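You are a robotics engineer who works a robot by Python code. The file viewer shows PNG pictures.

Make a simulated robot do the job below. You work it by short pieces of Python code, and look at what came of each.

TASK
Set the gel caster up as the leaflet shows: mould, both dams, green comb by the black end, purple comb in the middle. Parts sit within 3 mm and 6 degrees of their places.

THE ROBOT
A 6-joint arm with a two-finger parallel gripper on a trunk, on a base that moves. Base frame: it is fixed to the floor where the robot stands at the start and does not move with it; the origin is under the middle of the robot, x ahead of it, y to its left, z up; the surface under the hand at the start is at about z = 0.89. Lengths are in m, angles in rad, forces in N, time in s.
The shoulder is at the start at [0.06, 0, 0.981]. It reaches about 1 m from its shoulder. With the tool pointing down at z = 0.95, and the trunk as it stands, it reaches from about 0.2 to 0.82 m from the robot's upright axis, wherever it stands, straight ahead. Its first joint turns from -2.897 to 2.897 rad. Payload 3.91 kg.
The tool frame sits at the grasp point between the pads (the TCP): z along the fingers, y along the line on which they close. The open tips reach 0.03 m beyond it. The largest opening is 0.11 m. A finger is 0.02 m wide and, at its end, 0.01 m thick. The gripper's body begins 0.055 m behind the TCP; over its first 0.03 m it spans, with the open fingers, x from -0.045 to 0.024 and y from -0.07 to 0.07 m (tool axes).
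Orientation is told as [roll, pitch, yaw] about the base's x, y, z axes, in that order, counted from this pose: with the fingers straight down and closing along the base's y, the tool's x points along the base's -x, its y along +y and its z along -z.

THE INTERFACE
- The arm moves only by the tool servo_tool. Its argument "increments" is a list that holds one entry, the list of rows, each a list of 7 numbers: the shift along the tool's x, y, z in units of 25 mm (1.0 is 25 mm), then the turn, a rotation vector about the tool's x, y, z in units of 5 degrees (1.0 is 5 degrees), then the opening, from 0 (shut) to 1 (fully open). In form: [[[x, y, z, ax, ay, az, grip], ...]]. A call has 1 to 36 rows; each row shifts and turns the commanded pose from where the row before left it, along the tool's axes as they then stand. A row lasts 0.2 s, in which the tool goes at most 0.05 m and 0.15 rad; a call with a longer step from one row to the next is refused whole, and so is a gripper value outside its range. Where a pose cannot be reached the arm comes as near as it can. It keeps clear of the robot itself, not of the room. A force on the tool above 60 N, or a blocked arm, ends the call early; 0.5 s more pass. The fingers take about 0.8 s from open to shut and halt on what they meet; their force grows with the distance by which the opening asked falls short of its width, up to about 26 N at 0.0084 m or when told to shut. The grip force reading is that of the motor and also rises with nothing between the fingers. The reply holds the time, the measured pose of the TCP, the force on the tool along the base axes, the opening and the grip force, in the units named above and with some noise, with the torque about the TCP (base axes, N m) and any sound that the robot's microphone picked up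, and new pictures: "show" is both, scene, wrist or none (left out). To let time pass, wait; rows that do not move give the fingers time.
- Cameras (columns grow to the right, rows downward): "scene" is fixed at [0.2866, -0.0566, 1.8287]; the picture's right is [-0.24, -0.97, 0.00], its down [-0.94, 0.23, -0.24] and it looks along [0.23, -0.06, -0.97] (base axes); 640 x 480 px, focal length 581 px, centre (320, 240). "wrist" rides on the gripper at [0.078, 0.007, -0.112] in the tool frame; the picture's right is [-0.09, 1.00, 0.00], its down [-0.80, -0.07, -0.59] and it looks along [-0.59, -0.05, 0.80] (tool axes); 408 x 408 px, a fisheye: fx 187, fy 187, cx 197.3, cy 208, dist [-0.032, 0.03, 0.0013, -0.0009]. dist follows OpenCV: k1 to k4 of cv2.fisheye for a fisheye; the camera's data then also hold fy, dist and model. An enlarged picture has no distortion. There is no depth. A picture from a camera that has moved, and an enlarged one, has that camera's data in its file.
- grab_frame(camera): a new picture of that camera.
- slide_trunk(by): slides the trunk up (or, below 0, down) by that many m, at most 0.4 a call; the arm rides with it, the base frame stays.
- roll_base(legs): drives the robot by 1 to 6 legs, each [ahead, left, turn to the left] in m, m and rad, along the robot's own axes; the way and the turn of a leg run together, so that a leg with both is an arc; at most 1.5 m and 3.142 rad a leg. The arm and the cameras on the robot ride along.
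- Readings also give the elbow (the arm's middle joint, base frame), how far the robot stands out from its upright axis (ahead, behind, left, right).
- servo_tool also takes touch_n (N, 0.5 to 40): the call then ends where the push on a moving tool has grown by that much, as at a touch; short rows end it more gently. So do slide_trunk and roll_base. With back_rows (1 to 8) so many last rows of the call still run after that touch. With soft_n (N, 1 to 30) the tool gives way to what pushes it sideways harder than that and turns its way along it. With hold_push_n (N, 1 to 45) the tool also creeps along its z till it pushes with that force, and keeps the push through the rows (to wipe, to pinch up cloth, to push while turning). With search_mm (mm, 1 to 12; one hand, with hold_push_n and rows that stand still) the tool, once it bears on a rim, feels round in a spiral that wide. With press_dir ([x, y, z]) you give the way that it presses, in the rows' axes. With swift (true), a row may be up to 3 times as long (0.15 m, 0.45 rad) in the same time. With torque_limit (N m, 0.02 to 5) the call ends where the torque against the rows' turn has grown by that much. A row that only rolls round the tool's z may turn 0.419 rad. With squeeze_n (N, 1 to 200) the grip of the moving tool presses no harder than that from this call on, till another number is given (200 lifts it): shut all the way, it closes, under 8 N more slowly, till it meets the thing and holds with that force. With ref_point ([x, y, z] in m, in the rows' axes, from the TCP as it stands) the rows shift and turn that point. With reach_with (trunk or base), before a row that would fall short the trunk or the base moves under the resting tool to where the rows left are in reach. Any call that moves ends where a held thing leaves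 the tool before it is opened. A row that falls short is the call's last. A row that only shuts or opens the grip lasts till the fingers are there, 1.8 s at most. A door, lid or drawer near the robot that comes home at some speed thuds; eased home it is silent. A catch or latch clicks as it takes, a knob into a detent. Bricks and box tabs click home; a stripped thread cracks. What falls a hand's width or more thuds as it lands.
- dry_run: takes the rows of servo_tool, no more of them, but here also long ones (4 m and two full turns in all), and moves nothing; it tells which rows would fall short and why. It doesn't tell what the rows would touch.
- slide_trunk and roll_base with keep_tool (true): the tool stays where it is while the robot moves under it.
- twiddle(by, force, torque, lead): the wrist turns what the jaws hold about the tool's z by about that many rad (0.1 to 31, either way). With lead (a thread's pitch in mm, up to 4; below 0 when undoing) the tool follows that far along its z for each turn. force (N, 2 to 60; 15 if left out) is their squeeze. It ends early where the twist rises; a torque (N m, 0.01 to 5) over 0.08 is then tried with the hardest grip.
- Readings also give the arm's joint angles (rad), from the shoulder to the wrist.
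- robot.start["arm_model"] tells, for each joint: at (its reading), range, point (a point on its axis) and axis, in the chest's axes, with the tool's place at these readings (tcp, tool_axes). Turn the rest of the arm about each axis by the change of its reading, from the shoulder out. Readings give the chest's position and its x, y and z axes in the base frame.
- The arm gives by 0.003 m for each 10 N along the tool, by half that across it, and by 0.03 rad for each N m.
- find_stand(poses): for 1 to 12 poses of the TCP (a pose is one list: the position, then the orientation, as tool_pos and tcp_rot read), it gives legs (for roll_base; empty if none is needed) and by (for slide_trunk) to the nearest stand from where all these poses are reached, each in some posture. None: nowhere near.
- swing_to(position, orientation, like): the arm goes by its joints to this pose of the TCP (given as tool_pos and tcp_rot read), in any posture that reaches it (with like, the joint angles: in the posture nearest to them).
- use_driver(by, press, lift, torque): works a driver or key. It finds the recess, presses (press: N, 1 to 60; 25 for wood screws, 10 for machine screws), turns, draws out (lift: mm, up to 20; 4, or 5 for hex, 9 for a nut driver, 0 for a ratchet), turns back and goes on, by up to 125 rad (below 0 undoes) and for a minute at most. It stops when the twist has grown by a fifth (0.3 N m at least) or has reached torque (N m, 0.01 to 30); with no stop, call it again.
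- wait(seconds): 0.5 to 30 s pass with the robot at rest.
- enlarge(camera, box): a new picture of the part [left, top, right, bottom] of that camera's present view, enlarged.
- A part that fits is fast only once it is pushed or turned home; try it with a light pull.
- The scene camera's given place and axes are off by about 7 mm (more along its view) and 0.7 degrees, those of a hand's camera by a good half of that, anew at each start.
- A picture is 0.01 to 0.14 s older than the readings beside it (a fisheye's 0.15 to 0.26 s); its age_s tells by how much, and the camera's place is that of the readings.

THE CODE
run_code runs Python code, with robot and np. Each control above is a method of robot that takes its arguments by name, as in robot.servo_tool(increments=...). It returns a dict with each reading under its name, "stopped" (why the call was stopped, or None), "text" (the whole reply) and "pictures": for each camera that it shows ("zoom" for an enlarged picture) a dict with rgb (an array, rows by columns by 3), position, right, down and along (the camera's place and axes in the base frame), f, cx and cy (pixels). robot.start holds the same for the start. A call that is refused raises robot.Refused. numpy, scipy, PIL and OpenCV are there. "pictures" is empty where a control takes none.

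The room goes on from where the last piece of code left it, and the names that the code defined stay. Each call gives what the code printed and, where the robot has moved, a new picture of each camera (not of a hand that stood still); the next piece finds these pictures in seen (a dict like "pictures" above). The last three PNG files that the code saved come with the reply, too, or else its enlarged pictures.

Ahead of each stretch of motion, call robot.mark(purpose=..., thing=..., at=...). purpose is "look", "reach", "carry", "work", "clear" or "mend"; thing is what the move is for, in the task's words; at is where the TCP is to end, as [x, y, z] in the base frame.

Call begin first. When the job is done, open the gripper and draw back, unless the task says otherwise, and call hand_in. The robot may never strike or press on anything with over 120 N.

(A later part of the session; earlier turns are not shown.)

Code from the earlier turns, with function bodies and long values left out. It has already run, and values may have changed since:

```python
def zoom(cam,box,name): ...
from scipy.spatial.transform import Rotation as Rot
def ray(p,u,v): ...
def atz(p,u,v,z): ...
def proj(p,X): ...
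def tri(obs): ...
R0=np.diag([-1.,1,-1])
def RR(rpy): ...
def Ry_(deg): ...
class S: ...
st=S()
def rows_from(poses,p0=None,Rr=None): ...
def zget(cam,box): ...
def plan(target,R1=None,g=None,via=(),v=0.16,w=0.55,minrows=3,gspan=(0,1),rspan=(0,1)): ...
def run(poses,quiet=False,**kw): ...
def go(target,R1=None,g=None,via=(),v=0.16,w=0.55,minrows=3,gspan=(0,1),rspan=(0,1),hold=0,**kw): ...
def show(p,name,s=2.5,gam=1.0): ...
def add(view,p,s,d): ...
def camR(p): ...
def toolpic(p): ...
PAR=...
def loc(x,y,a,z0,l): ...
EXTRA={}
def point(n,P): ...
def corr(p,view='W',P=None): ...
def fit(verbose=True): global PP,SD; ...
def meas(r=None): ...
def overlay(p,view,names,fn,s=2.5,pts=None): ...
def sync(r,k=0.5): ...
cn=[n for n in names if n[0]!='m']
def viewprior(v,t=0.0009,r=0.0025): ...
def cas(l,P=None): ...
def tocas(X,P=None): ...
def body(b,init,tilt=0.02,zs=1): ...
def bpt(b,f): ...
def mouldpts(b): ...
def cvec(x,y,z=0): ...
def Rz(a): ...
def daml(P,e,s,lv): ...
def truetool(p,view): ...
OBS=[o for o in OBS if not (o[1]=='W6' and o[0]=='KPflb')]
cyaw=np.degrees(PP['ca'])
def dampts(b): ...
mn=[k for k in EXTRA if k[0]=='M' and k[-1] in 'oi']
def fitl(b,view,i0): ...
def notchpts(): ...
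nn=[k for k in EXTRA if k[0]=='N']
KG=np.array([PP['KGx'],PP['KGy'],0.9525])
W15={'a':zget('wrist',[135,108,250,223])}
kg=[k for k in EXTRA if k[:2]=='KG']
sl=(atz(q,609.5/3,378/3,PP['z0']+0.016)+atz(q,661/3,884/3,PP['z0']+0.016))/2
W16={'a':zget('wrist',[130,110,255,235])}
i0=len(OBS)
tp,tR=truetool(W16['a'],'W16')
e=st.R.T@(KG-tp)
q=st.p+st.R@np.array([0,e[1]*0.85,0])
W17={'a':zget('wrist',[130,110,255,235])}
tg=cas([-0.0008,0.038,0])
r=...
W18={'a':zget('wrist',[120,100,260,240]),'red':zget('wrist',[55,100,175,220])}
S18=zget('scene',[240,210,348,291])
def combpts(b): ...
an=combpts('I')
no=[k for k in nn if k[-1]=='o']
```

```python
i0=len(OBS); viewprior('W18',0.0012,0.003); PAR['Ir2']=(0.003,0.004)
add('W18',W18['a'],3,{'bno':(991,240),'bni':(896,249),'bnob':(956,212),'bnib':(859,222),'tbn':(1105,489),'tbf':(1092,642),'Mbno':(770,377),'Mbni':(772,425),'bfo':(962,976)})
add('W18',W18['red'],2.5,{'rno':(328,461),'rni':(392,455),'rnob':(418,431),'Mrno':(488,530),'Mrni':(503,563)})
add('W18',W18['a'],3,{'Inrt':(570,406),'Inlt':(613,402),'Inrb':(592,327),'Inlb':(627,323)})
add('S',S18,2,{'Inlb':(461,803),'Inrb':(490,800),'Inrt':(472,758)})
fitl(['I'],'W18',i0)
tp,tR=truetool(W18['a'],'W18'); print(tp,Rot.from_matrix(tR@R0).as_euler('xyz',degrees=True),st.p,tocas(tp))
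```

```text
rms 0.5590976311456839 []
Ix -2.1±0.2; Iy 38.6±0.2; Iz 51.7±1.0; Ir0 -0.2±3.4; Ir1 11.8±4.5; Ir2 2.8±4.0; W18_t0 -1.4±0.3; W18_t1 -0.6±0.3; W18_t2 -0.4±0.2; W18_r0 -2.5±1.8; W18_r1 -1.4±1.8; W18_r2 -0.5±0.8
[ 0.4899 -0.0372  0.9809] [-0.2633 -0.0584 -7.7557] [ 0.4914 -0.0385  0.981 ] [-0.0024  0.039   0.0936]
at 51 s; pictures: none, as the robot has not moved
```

```python
st.p=tp.copy()
d=cvec(1.3,-0.75); p0=st.p.copy(); Rn=Rz(-0.002)@st.R
robot.mark(purpose='carry',thing='green comb',at=list(map(float,p0+d+[0,0,-0.015])))
ps=[(p0+d*0.7+[0,0,-0.001],Rn,0)]+[(p0+d+[0,0,-z/1000],Rn,0) for z in (3,5.5,8,10.5,12.5,14,15.3,16.5)]
r=run(ps,touch_n=5); meas(r)
W19={'a':zget('wrist',[120,100,260,240])}; S19=zget('scene',[240,210,348,291])
body('J',[-0.0004,0.038,0.036,0],tilt=0.005,zs=0.002); an=combpts('J')
overlay(W19['a'],'W19',cn+mn+an+no,'z1.png',3);overlay(S19,'S',an+no,'z3.png',2)
```

```text
t 53.4 stop None pos [ 0.4924 -0.0376  0.9662] err mm [1.2998 0.5735 1.7775] rpy deg [-0.11  0.17 -8.14] F [-0.9, -0.4, -0.2] T [0.01, -0.02, 0.02] w 0.003 gf 16.1
cam-derived TCP [ 0.4927 -0.0368  0.9653] rpy deg [-0.16 -0.   -8.32] err mm [1.6 1.4 0.9]
z1.png {'bfi': (903, 1030), 'bfo': (977, 1025), 'bni': (902, 242), 'bnib': (860, 212), 'bno': (1007, 230), 'bnob': (966, 201), 'tbf': (1112, 663), 'tbn': (1128, 499), 'Mbfo': (799, 1007), 'Mbfi': (798, 976), 'Mbno': (763, 386), 'Mbni': (766, 438), 'Jflt': (691, 1168), 'Jflb': (691, 1021), 'Jfrt': (662, 1170), 'Jfrb': (665, 1023), 'Jnlt': (590, 382), 'Jnlb': (607, 315), 'Jnrt': (547, 387), 'Jnrb': (571, 319), 'Nb+fo': (702, 1014), 'Nb-fo': (642, 1019), 'Nm+fo': (422, 1035), 'Nm-fo': (363, 1040), 'Nr+fo': (148, 1056), 'Nr-fo': (91, 1060), 'Nb+no': (633, 399), 'Nb-no': (554, 407), 'Nm+no': (261, 437), 'Nm-no': (184, 445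)}
z3.png {'Jflt': (394, 87), 'Jflb': (412, 147), 'Jfrt': (422, 84), 'Jfrb': (439, 144), 'Jnlt': (456, 772), 'Jnlb': (472, 812), 'Jnrt': (485, 769), 'Jnrb': (500, 809), 'Nb+fo': (396, 183), 'Nb-fo': (455, 177), 'Nm+fo': (679, 154), 'Nm-fo': (738, 148), 'Nr+fo': (961, 125), 'Nr-fo': (1020, 118), 'Nb+no': (447, 754), 'Nb-no': (508, 748), 'Nm+no': (736, 724), 'Nm-no': (797, 717), 'Nr+no': (1024, 693), 'Nr-no': (1084, 687)}
at 53 s; pictures: scene, wrist, z1.png, z3.png
```

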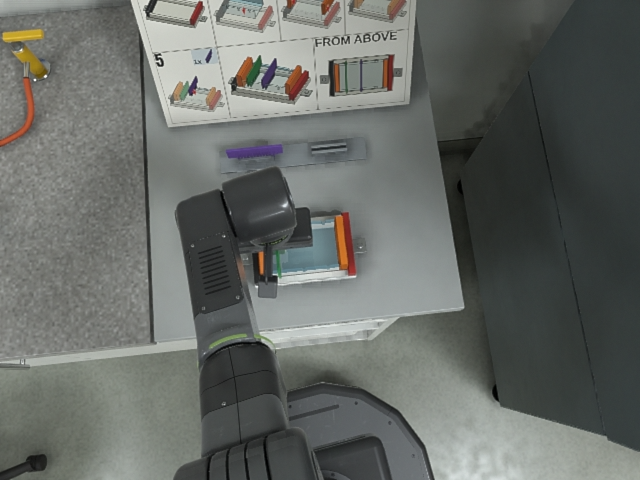

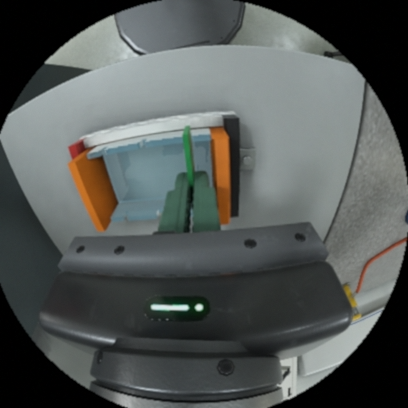

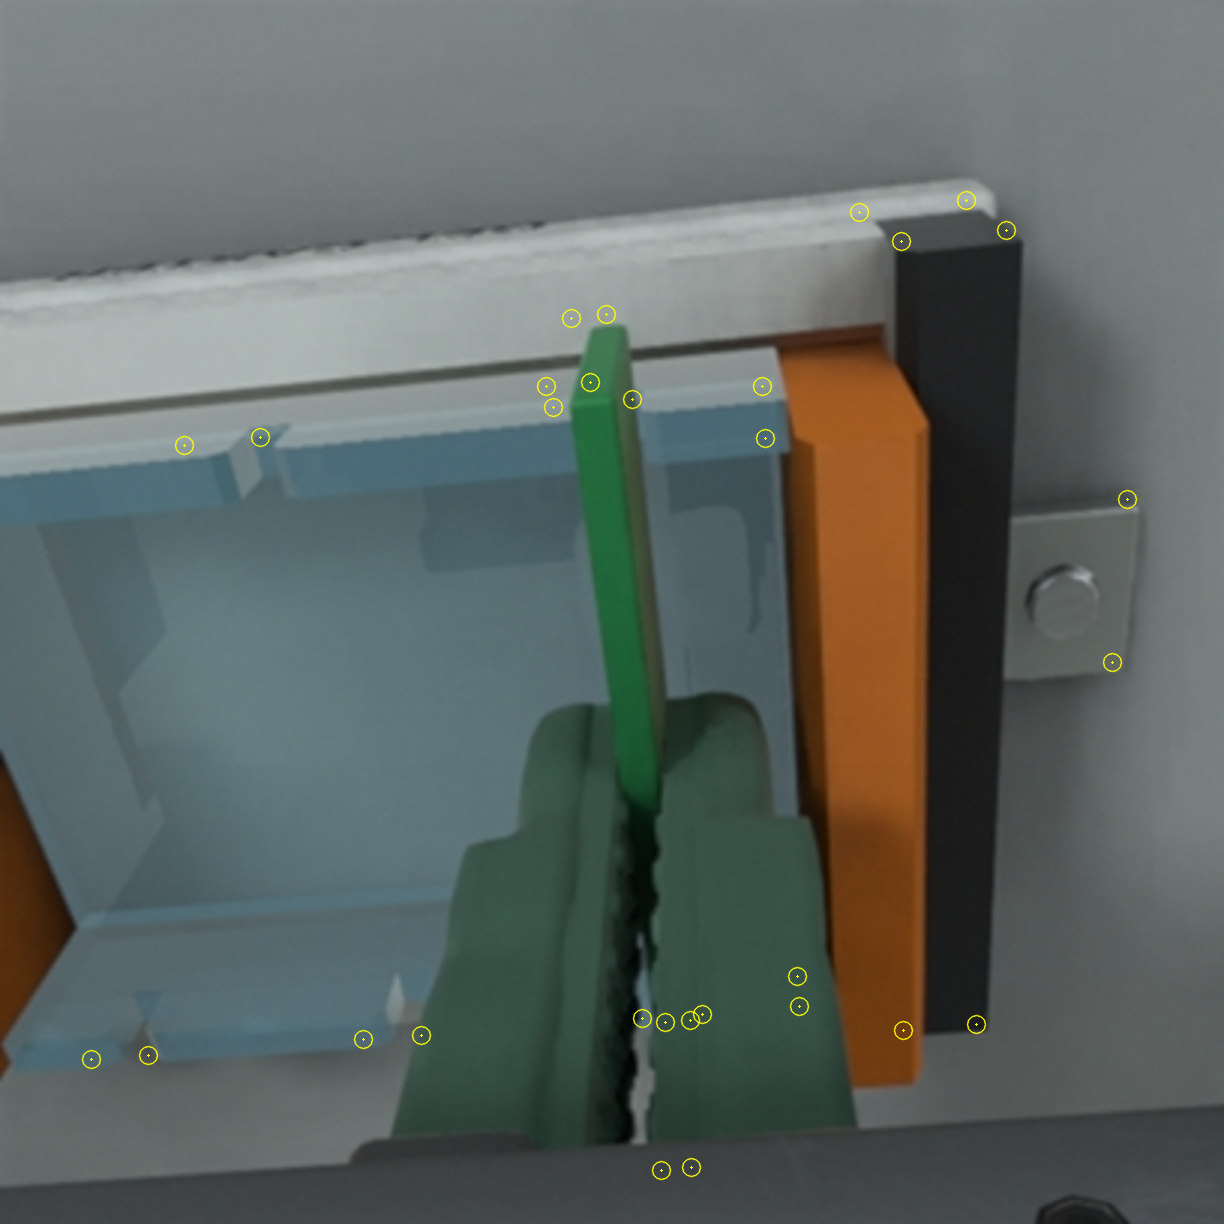

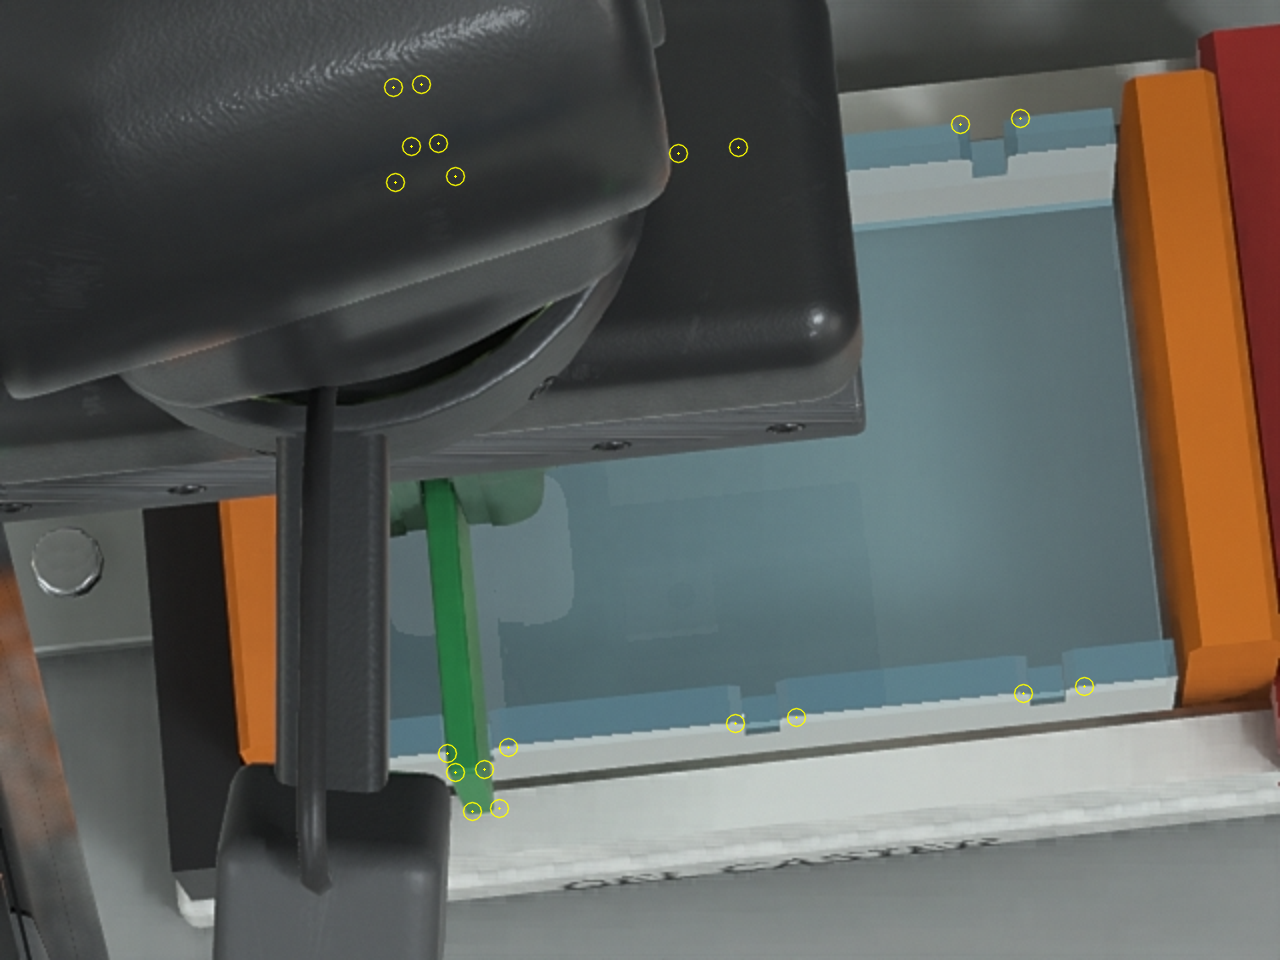

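```python
p0=st.p.copy(); d=cvec(0,-0.6)
robot.mark(purpose='carry',thing='green comb',at=list(map(float,p0+d+[0,0,-0.001])))
r=run([(p0+d*0.7+[0,0,-0.0008],st.R,0),(p0+d+[0,0,-0.0016],st.R,0),(p0+d+[0,0,-0.0024],st.R,0)],touch_n=4); meas(r)
W19={'a':zget('wrist',[120,100,260,240])}; S19=zget('scene',[240,210,348,291])
overlay(W19['a'],'W19',cn+mn+an+no,'z1.png',3);overlay(S19,'S',an+no,'z3.png',2)
```

```text
t 54.8 stop stopped in row 3: the force on the tool changed by as much as was asked; the commanded pose now lies on the row's line, as far along as the tool got pos [ 0.4923 -0.0383  0.9653] err mm [1.2841 0.4675 3.2775] rpy deg [-0.11  0.17 -8.14] F [-0.2, 0.3, -1.0] T [0.03, -0.04, 0.01] w 0.003 gf 15.4
t: 54.8
tool_pos: [0.4923, -0.0383, 0.9653]
tcp_rot: [-0.002, 0.003, -0.142]
wrist_force: [-0.2, 0.3, -1.0]
wrist_torque: [0.03, -0.04, 0.01]
grip_width: 0.003
grasp_force: 15.4
joint angles: [-0.063, 0.447, 0.0, 1.641, -0.002, 1.056, 0.208]
elbow: [0.2001, 0.0084, 1.3909]
joints allow a turn about the tool's z of: [2.793, -3.142]
trunk travel left (down, up): [-0.397, 0.143]
robot x, y, heading: [0.0025, -0.0027, 0.002]
stands out: [0.54, 0.28, 0.28, 0.28]
chest position: [0.0016, -0.0002, 0.981]
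chest axes: [[1.0, 0.0, -0.0009], [0.0, 1.0, 0.0], [0.0009, 0.0, 1.0]]
stopped in row 3: the force on the tool changed by as much as was asked; the commanded pose now lies on the row's line, as far along as the tool got
cam-derived TCP [ 0.4931 -0.0386  0.9642] rpy deg [-0.14  0.04 -8.23] err mm [ 0.8 -0.3 -1.1]
z1.png {'bfi': (916, 1031), 'bfo': (990, 1026), 'bni': (922, 235), 'bnib': (877, 207), 'bno': (1028, 224), 'bnob': (984, 195), 'tbf': (1127, 662), 'tbn': (1143, 497), 'Mbfo': (813, 1008), 'Mbfi': (811, 977), 'Mrfo': (6, 1067), 'Mbno': (781, 381), 'Mbni': (784, 434), 'Jflt': (705, 1170), 'Jflb': (703, 1022), 'Jfrt': (675, 1172), 'Jfrb': (676, 1024), 'Jnlt': (610, 375), 'Jnlb': (624, 309), 'Jnrt': (566, 380), 'Jnrb': (588, 313), 'Nb+fo': (714, 1015), 'Nb-fo': (654, 1019), 'Nm+fo': (432, 1036), 'Nm-fo': (373, 1040), 'Nr+fo': (156, 1056), 'Nr-fo': (99, 1060), 'Nb+no': (650, 394), 'Nb-no': (570, 402), 'Nm+no': (274, 432), 'Nm-no': (196, 440)}
z3.png {'Jflt': (394, 87), 'Jflb': (412, 147), 'Jfrt': (422, 84), 'Jfrb': (439, 144), 'Jnlt': (456, 772), 'Jnlb': (472, 812), 'Jnrt': (485, 769), 'Jnrb': (500, 809), 'Nb+fo': (396, 183), 'Nb-fo': (455, 177), 'Nm+fo': (679, 154), 'Nm-fo': (738, 148), 'Nr+fo': (961, 125), 'Nr-fo': (1020, 118), 'Nb+no': (447, 754), 'Nb-no': (508, 748), 'Nm+no': (736, 724), 'Nm-no': (797, 717), 'Nr+no': (1024, 693), 'Nr-no': (1084, 687)}
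at 55 s; pictures: scene, wrist, z1.png, z3.png
```

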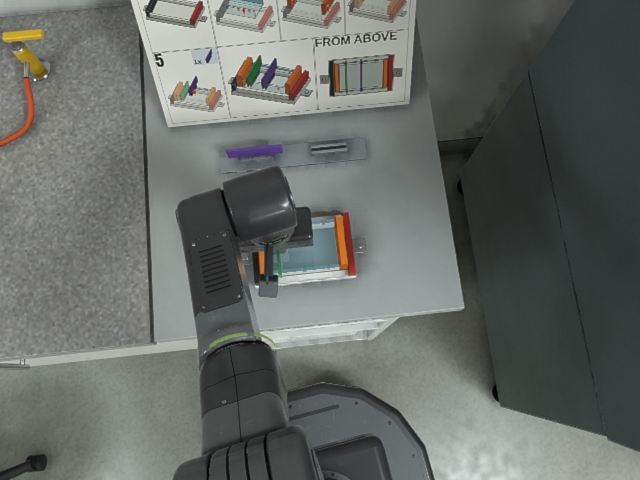

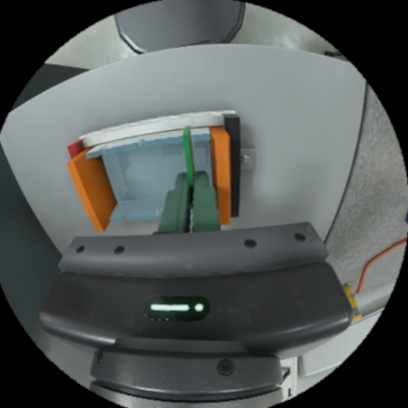

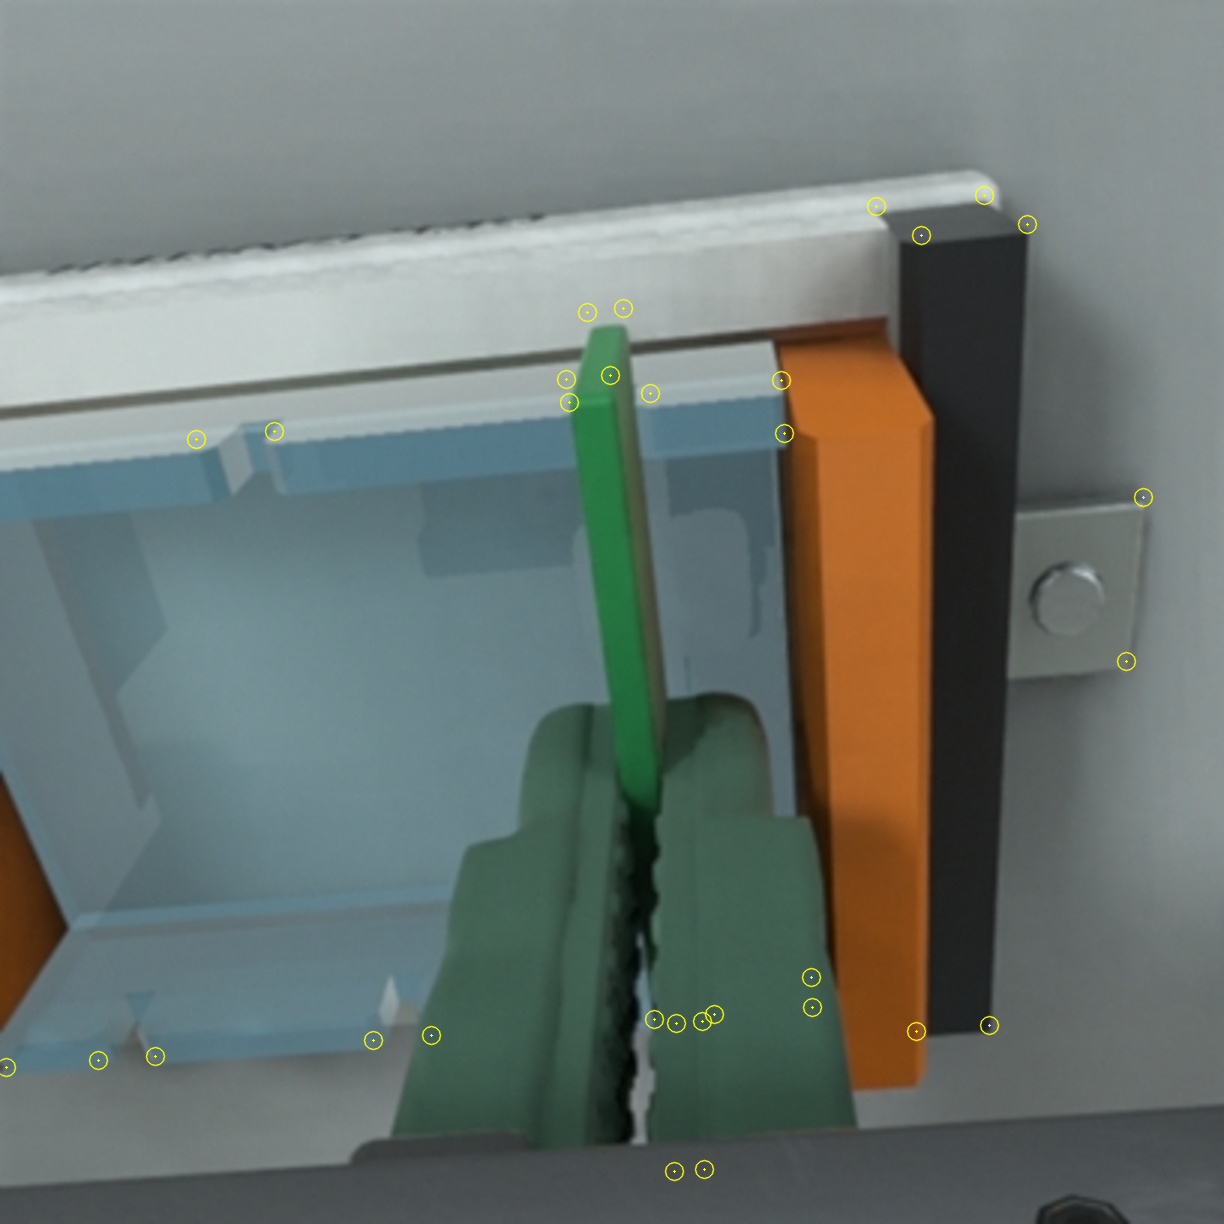

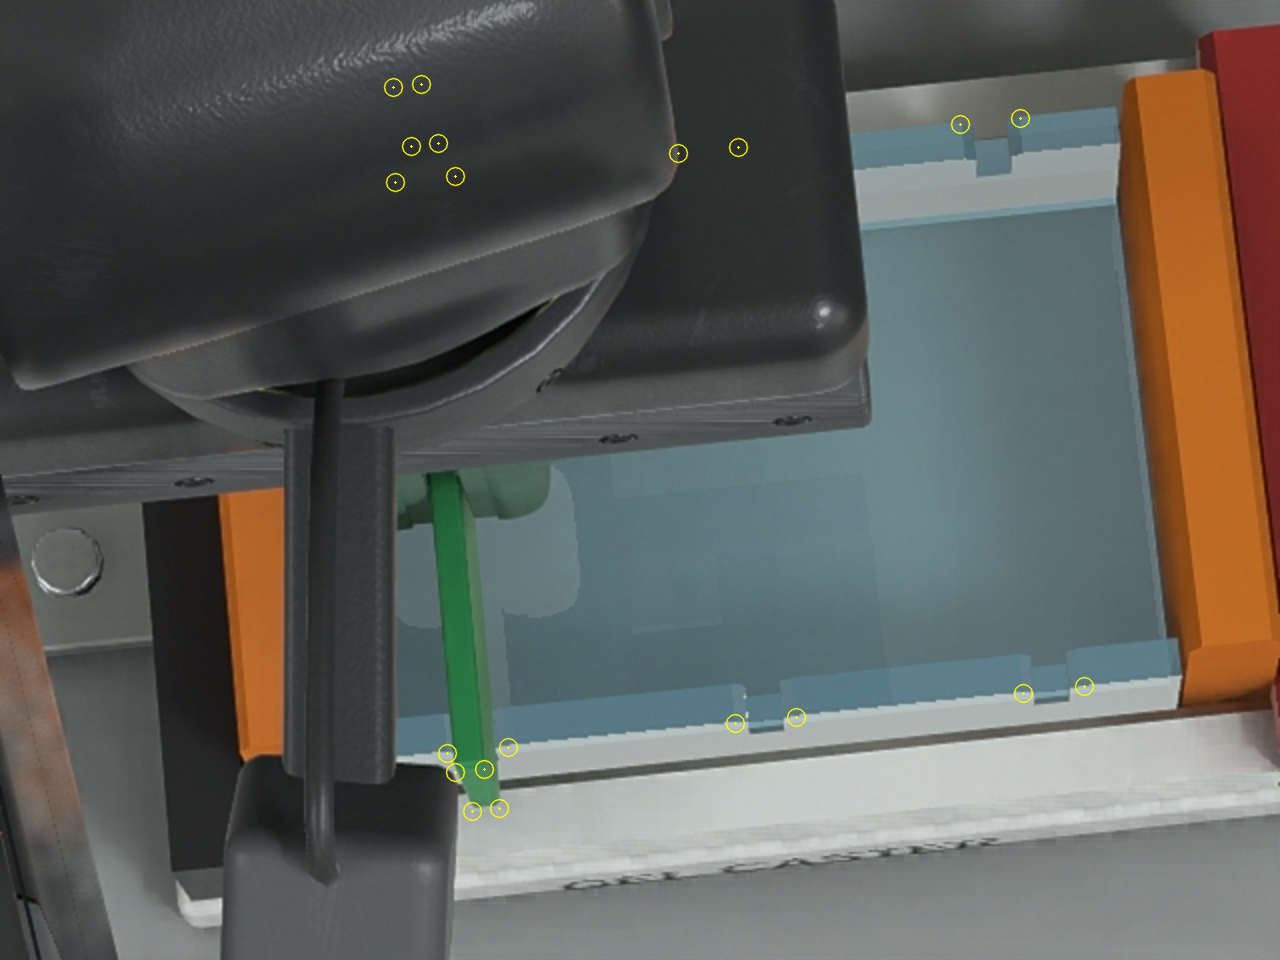

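```python
st.p=np.array([0.4923,-0.0385,0.9648]); st.R=RR(np.radians([-0.1,0.05,-8.17]))
robot.mark(purpose='clear',thing='green comb',at=[float(st.p[0]),float(st.p[1]),0.995])
r=run([(st.p,st.R,0.09)])
assert 0.007<r['grip_width']<0.013
KP=np.array([PP['KPx'],PP['KPy'],0.952])
robot.mark(purpose='reach',thing='purple comb',at=list(map(float,KP)))
r=go([KP[0],KP[1],0.982],Ry_(np.degrees(PP['KPa'])),g=0.26,via=[st.p+[0,0,0.028],[0.53,-0.0385,1.008],[0.632,-0.0387,1.004]],rspan=(0.17,0.95),gspan=(0.16,0.5),v=0.12,w=0.6)
meas(r)
W20={'a':zget('wrist',[135,108,250,223]),'c':zget('wrist',[275,160,375,260])}
kp=[k for k in EXTRA if k[:2]=='KP']
overlay(W20['a'],'W20',kp,'z1.png',3); show(W20['c'],'z2.png',2)
```

```text
t 55.6 stop None pos [ 0.4918 -0.0377  0.9636] err mm [-0.5  0.8 -1.2] rpy deg [-0.23  0.23 -8.14] F [-0.1, 0.8, -0.1] T [-0.02, 0.02, 0.0] w 0.0098 gf 0.1
   mean force: [-0.27, -0.09, 0.24]
t 59.6 stop None pos [ 0.6627 -0.0392  0.9818] err mm [-0.9788 -0.3616 -0.2   ] rpy deg [-0.11 -0.11 82.05] F [-0.1, -0.4, 0.0] T [0.0, 0.0, -0.01] w 0.0283 gf 0.1
cam-derived TCP [ 0.6635 -0.0385  0.9821] rpy deg [-0.16 -0.19 82.02] err mm [-0.1  0.3  0.1]
z1.png {'KPflt': (690, 1134), 'KPflb': (688, 991), 'KPfrt': (658, 1136), 'KPfrb': (659, 993), 'KPnlt': (596, 246), 'KPnlb': (606, 186), 'KPnrt': (551, 250), 'KPnrb': (568, 190)}
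at 60 s; pictures: scene, wrist, z1.png, z2.png
```

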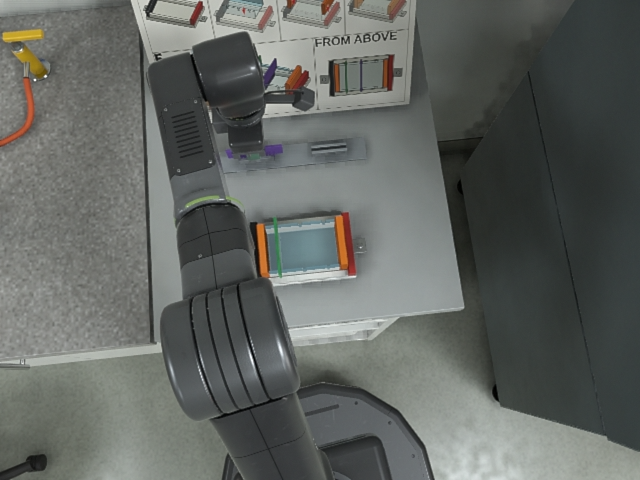

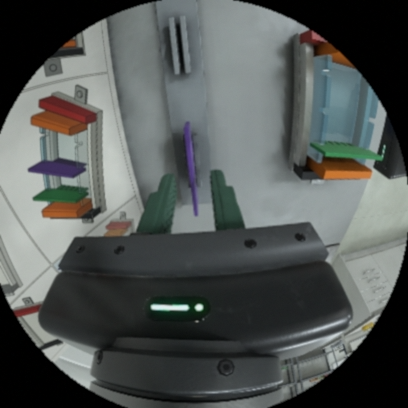

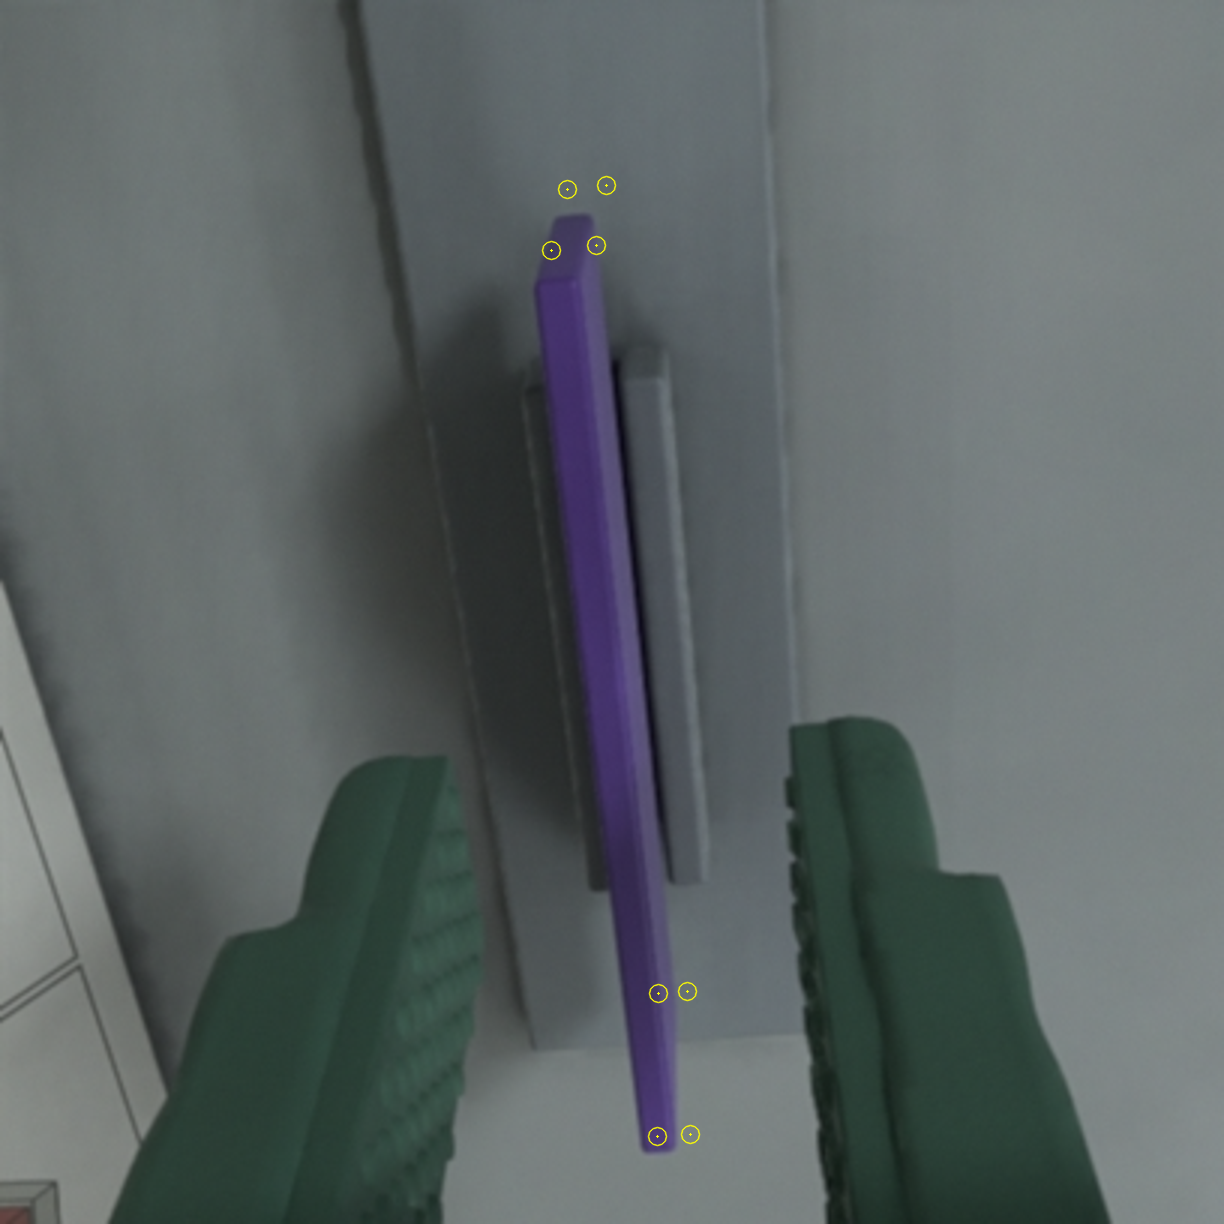

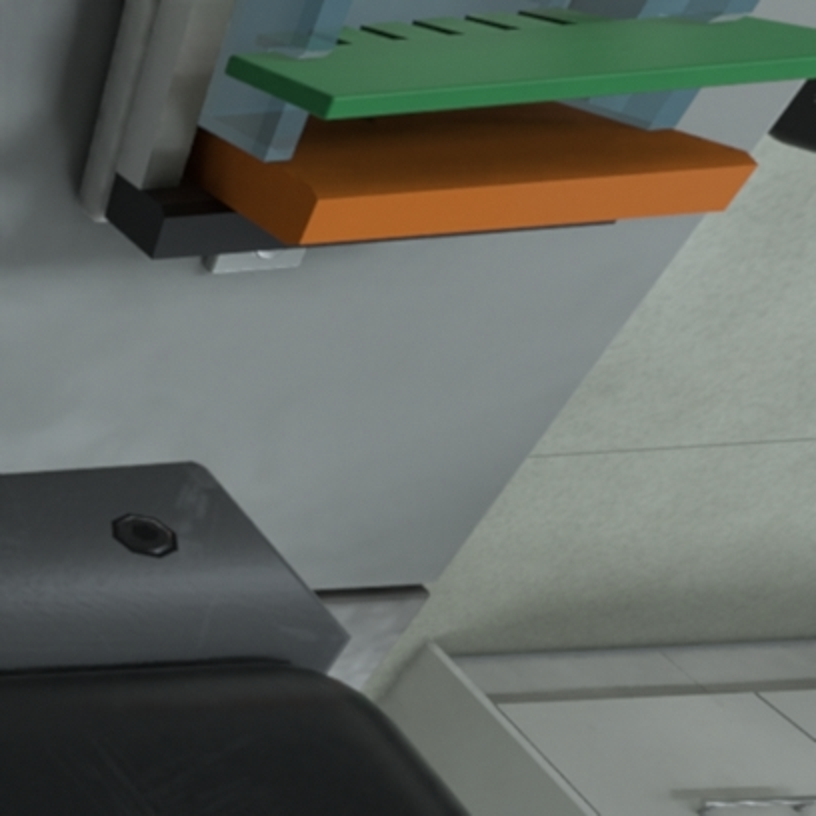

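```python
i0=len(OBS); viewprior('W20',0.002,0.003)
add('W20',W20['a'],3,{'KPnrt':(534,281),'KPnlt':(580,276),'KPnrb':(554,217),'KPnlb':(592,213),'KPfrt':(642,1153),'KPflt':(676,1151)})
fitl([],'W20',i0); tp,tR=truetool(W20['a'],'W20'); print(tp,Rot.from_matrix(tR@R0).as_euler('xyz',degrees=True),KP,np.degrees(PP['KPa']))
assert np.linalg.norm((tp-KP)[:2])<0.0045
st.p=tp+[0.0014,-0.0004,-0.001]
robot.mark(purpose='reach',thing='purple comb',at=list(map(float,KP)))
r=go(KP,g=0.15,v=0.05); meas(r)
W21={'a':zget('wrist',[130,110,255,235])}
overlay(W21['a'],'W21',kp,'z1.png',3)
```

```text
rms 0.3080075196081221 []
W20_t0 -1.9±0.4; W20_t1 -1.8±0.4; W20_t2 0.0±0.4; W20_r0 -1.2±2.5; W20_r1 0.0±2.6; W20_r2 2.2±1.7
[ 0.6615 -0.0404  0.9821] [-0.164  -0.1291 82.1488] [ 0.6637 -0.0388  0.952 ] 81.95773559479656
t 60.6 stop None pos [ 0.6637 -0.0354  0.952 ] err mm [0.0212 3.4384 0.    ] rpy deg [ 0.    0.   82.05] F [0.5, -0.6, -0.2] T [0.01, 0.04, 0.03] w 0.0163 gf 0.0
cam-derived TCP [ 0.6646 -0.0351  0.9513] rpy deg [-0.14 -0.15 81.93] err mm [ 0.9  3.7 -0.7]
z1.png {'KPflt': (691, 1182), 'KPflb': (687, 1013), 'KPfrt': (656, 1184), 'KPfrb': (657, 1015), 'KPnlt': (584, 243), 'KPnlb': (598, 172), 'KPnrt': (533, 248), 'KPnrb': (555, 176)}
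at 61 s; pictures: scene, wrist, z1.png
```

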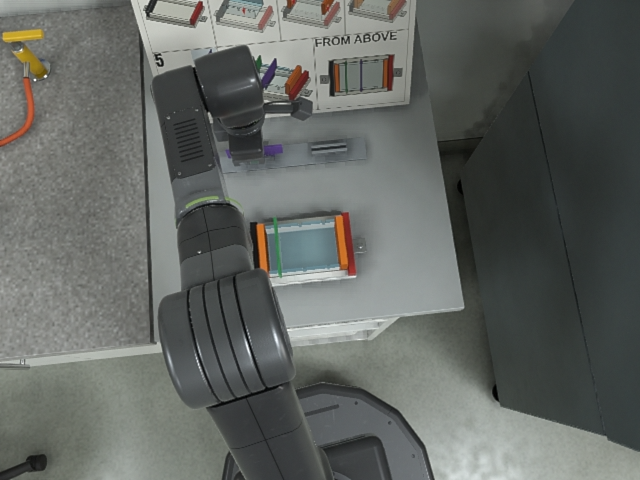

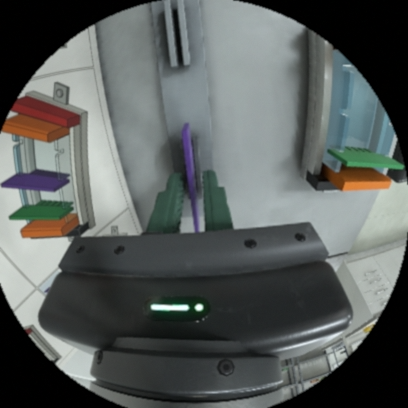

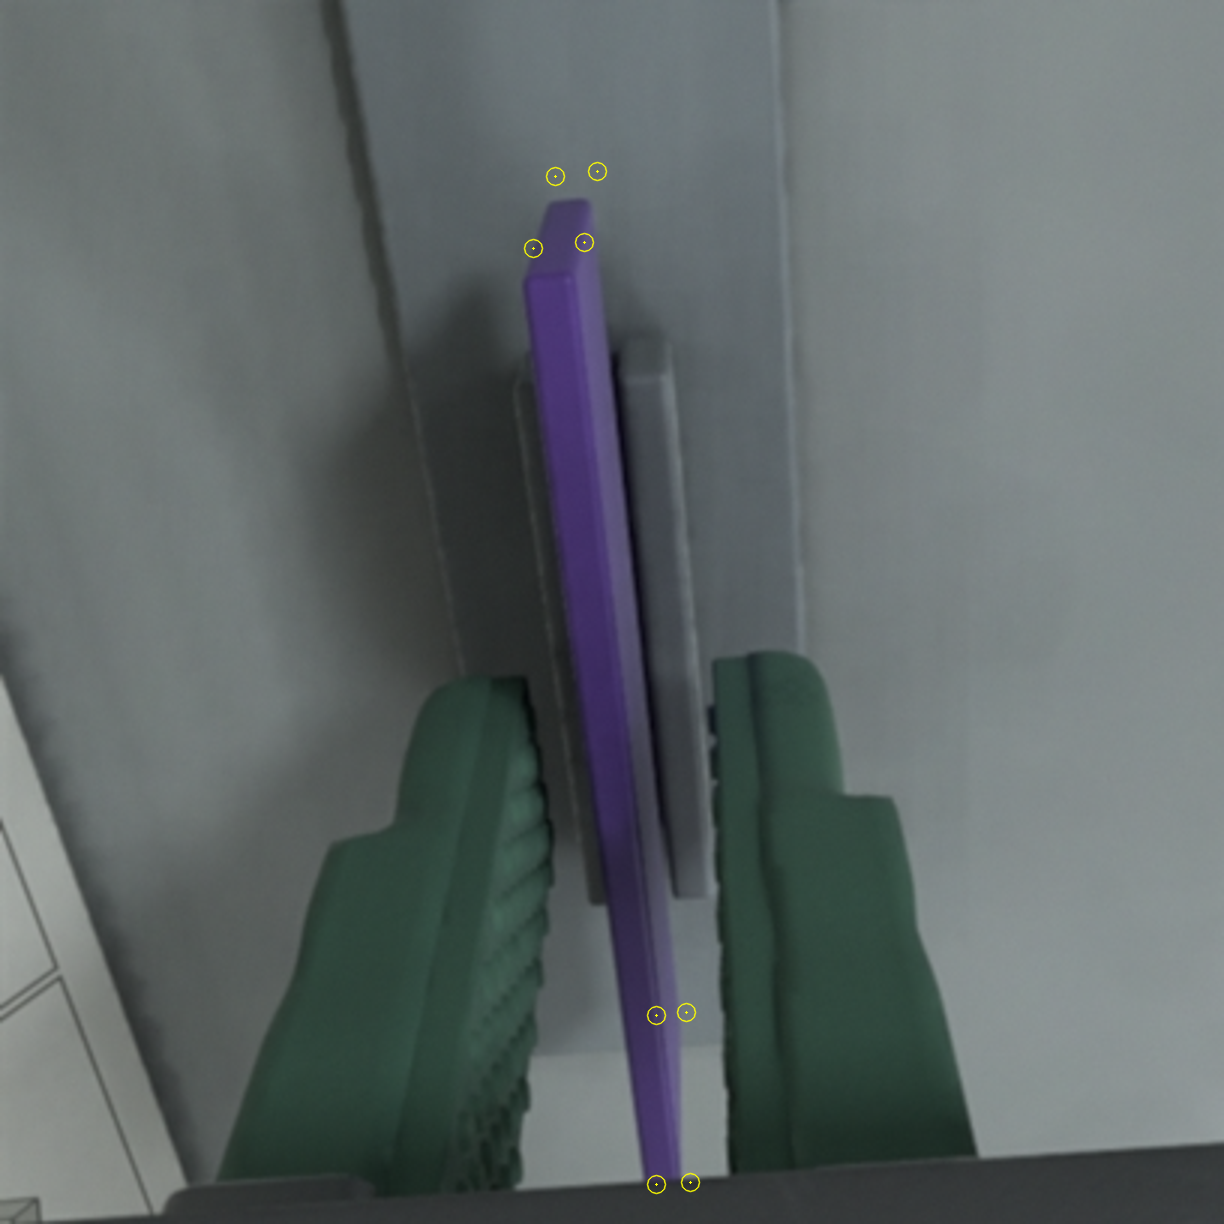

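```python
i0=len(OBS); viewprior('W21',0.002,0.003)
add('W21',W21['a'],3,{'KPnrt':(523,277),'KPnlt':(574,272),'KPnrb':(548,202),'KPnlb':(590,198)})
fitl([],'W21',i0); tp,tR=truetool(W21['a'],'W21'); print(tp,KP)
e=st.R.T@(KP-tp); print('tool-frame offset mm',e*1000)
st.p=tp.copy()
r=run([(st.p,st.R,0.0)],squeeze_n=18); meas(r)
W22={'a':zget('wrist',[130,110,255,235])}
show(W22['a'],'z1.png',3)
```

```text
rms 0.2564828853639912 []
W21_t0 -1.2±0.4; W21_t1 -1.5±0.5; W21_t2 -0.1±1.6; W21_r0 -1.6±2.7; W21_r1 -0.3±2.6; W21_r2 0.0±3.0
[ 0.6634 -0.0368  0.9511] [ 0.6637 -0.0388  0.952 ]
tool-frame offset mm [ 1.9759 -0.5497 -0.8874]
t 61.7 stop None pos [ 0.6644 -0.0367  0.9537] err mm [0.989  0.1051 2.5874] rpy deg [-0.11  0.   82.05] F [0.5, 0.6, 1.8] T [0.0, 0.02, 0.0] w 0.0029 gf 24.6
   mean force: [-0.09, 0.1, 0.42]
cam-derived TCP [ 0.6642 -0.0371  0.9539] rpy deg [-0.19 -0.06 82.02] err mm [ 0.8 -0.3  2.7]
at 62 s; pictures: scene, wrist, z1.png
```

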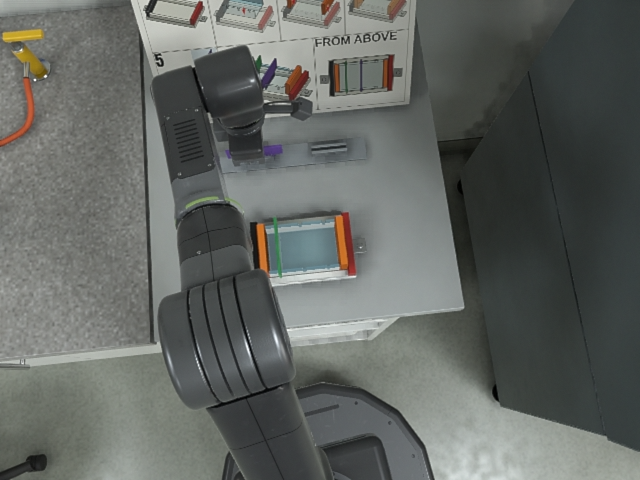

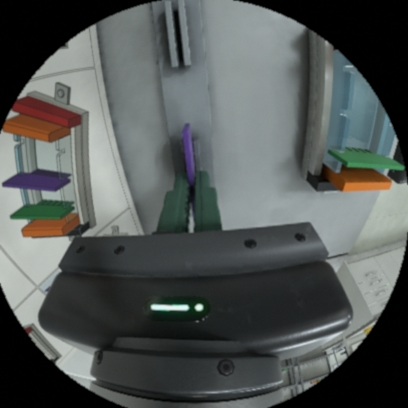

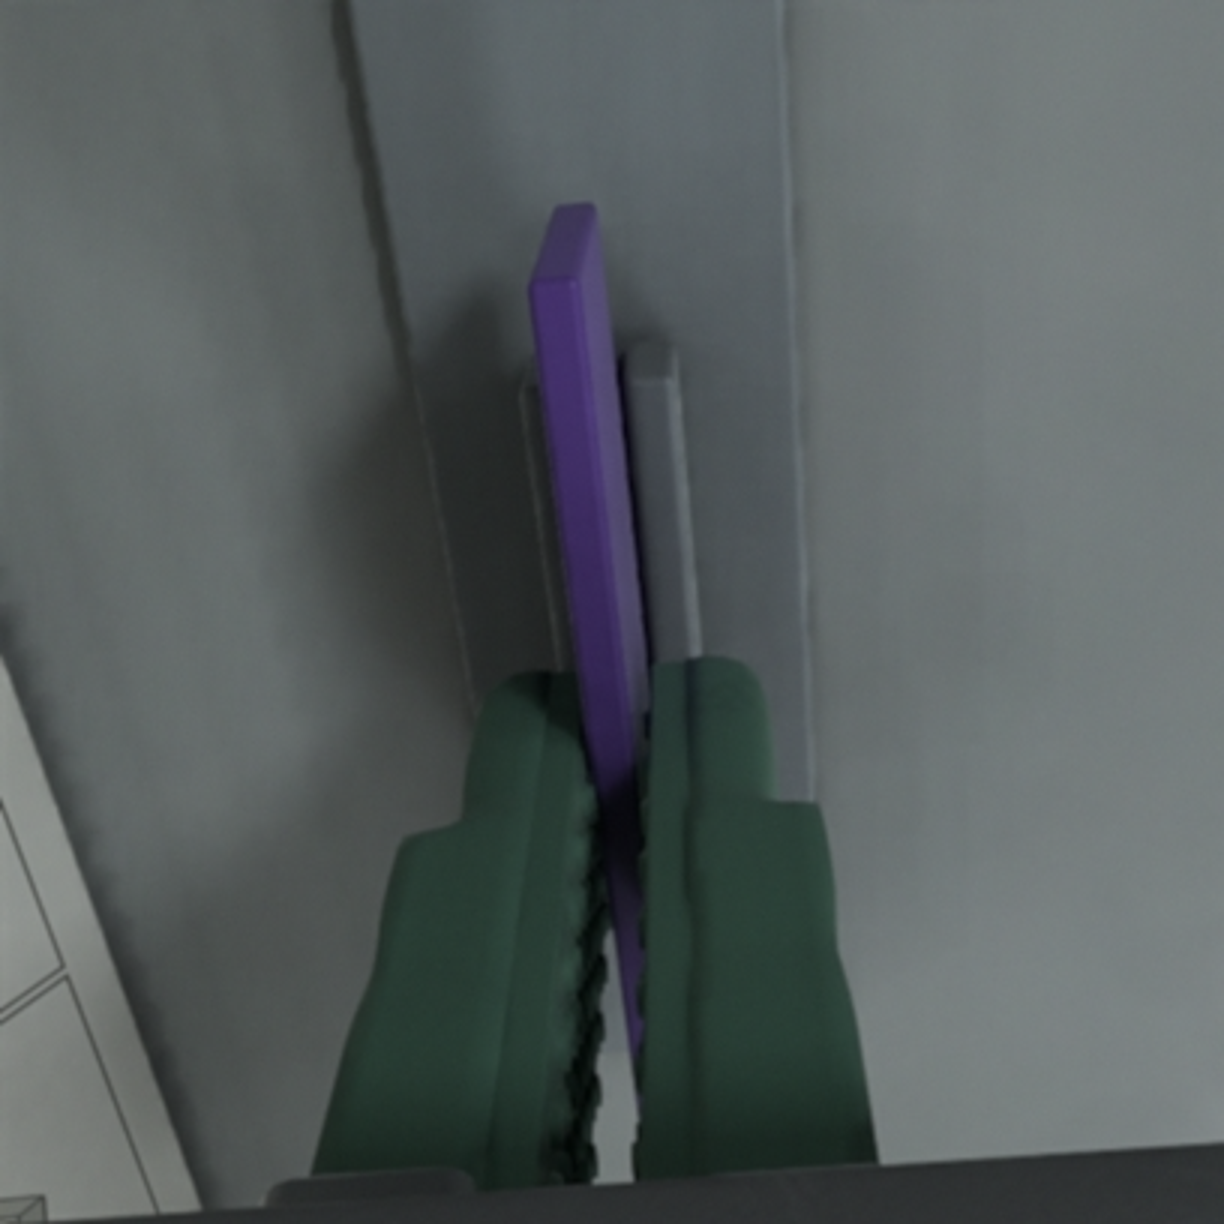

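```python
st.p=st.p+[0.0003,0,0.001]; st.R=RR(np.radians([-0.05,-0.03,82.02]))
tg=cas([0.0015,0.0,0]); tg[2]=0.982
robot.mark(purpose='carry',thing='purple comb',at=[float(tg[0]),float(tg[1]),0.967])
r=go(tg,Ry_(cyaw-0.1),via=[st.p+[0,0,0.025],[0.653,-0.04,1.01],[0.61,-0.05,1.028],[0.523,-0.069,1.028],[tg[0]+0.001,tg[1],1.004]],rspan=(0.14,0.84),v=0.10,w=0.6); meas(r)
W23={'a':zget('wrist',[120,100,260,240]),'red':zget('wrist',[85,100,195,210]),'blk':zget('wrist',[205,95,315,205])}
S23=zget('scene',[252,210,360,291])
body('L',[-0.0004,0.0,0.051,0],tilt=0.005,zs=0.0015); an=combpts('L')
overlay(W23['a'],'W23',cn+mn+an+no,'z1.png',3);overlay(W23['blk'],'W23',cn+mn+no,'z2.png');overlay(S23,'S',an+no,'z3.png',2)
```

```text
t 66.1 stop None pos [ 0.4873 -0.0756  0.9808] err mm [-1.0046  0.8532 -1.2   ] rpy deg [-0.11 -0.06 -8.08] F [0.0, 0.8, -0.7] T [0.01, 0.02, -0.07] w 0.0031 gf 16.0
cam-derived TCP [ 0.4884 -0.0748  0.9808] rpy deg [-0.25 -0.06 -8.04] err mm [ 0.1  1.7 -1.2]
z1.png {'bfi': (1147, 942), 'bfo': (1217, 937), 'bnib': (1169, 153), 'rfi': (234, 1008), 'rfo': (169, 1013), 'rnib': (72, 267), 'trf': (13, 709), 'Mbfo': (1064, 915), 'Mbfi': (1067, 884), 'Mrfo': (295, 971), 'Mrfi': (286, 942), 'Mbno': (1118, 307), 'Mbni': (1113, 357), 'Mrno': (114, 405), 'Mrni': (129, 452), 'Lflt': (691, 1159), 'Lflb': (691, 1012), 'Lfrt': (661, 1161), 'Lfrb': (665, 1014), 'Lnlt': (595, 367), 'Lnlb': (611, 302), 'Lnrt': (551, 371), 'Lnrb': (575, 305), 'Nb+fo': (971, 921), 'Nb-fo': (914, 926), 'Nm+fo': (701, 941), 'Nm-fo': (646, 945), 'Nr+fo': (438, 960), 'Nr-fo': (383, 964), 'Nb+no': (995, 319), 'Nb-no': (919, 326), 'Nm+no': (641, 353), 'Nm-no': (568, 361), 'Nr+no': (299, 387), 'Nr-no': (228, 394)}
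z2.png {'bfi': (373, 1013), 'bfo': (437, 1009), 'bni': (466, 310), 'bnib': (393, 292), 'bno': (557, 301), 'bnob': (486, 283), 'tbf': (554, 696), 'tbn': (583, 550), 'Mbfo': (298, 988), 'Mbfi': (300, 960), 'Mbno': (346, 433), 'Mbni': (342, 479), 'Nb+fo': (212, 994), 'Nb-fo': (160, 998), 'Nb+no': (234, 444), 'Nb-no': (165, 451)}
z3.png {'Lflt': (536, 25), 'Lflb': (545, 87), 'Lfrt': (564, 22), 'Lfrb': (572, 85), 'Lnlt': (606, 719), 'Lnlb': (613, 761), 'Lnrt': (635, 716), 'Lnrb': (641, 758), 'Nb+fo': (254, 183), 'Nb-fo': (313, 177), 'Nm+fo': (536, 154), 'Nm-fo': (596, 148), 'Nr+fo': (819, 125), 'Nr-fo': (878, 118), 'Nb+no': (305, 754), 'Nb-no': (366, 748), 'Nm+no': (594, 724), 'Nm-no': (654, 717), 'Nr+no': (882, 693), 'Nr-no': (942, 687)}
at 66 s; pictures: scene, wrist, z1.png, z2.png, z3.png
```

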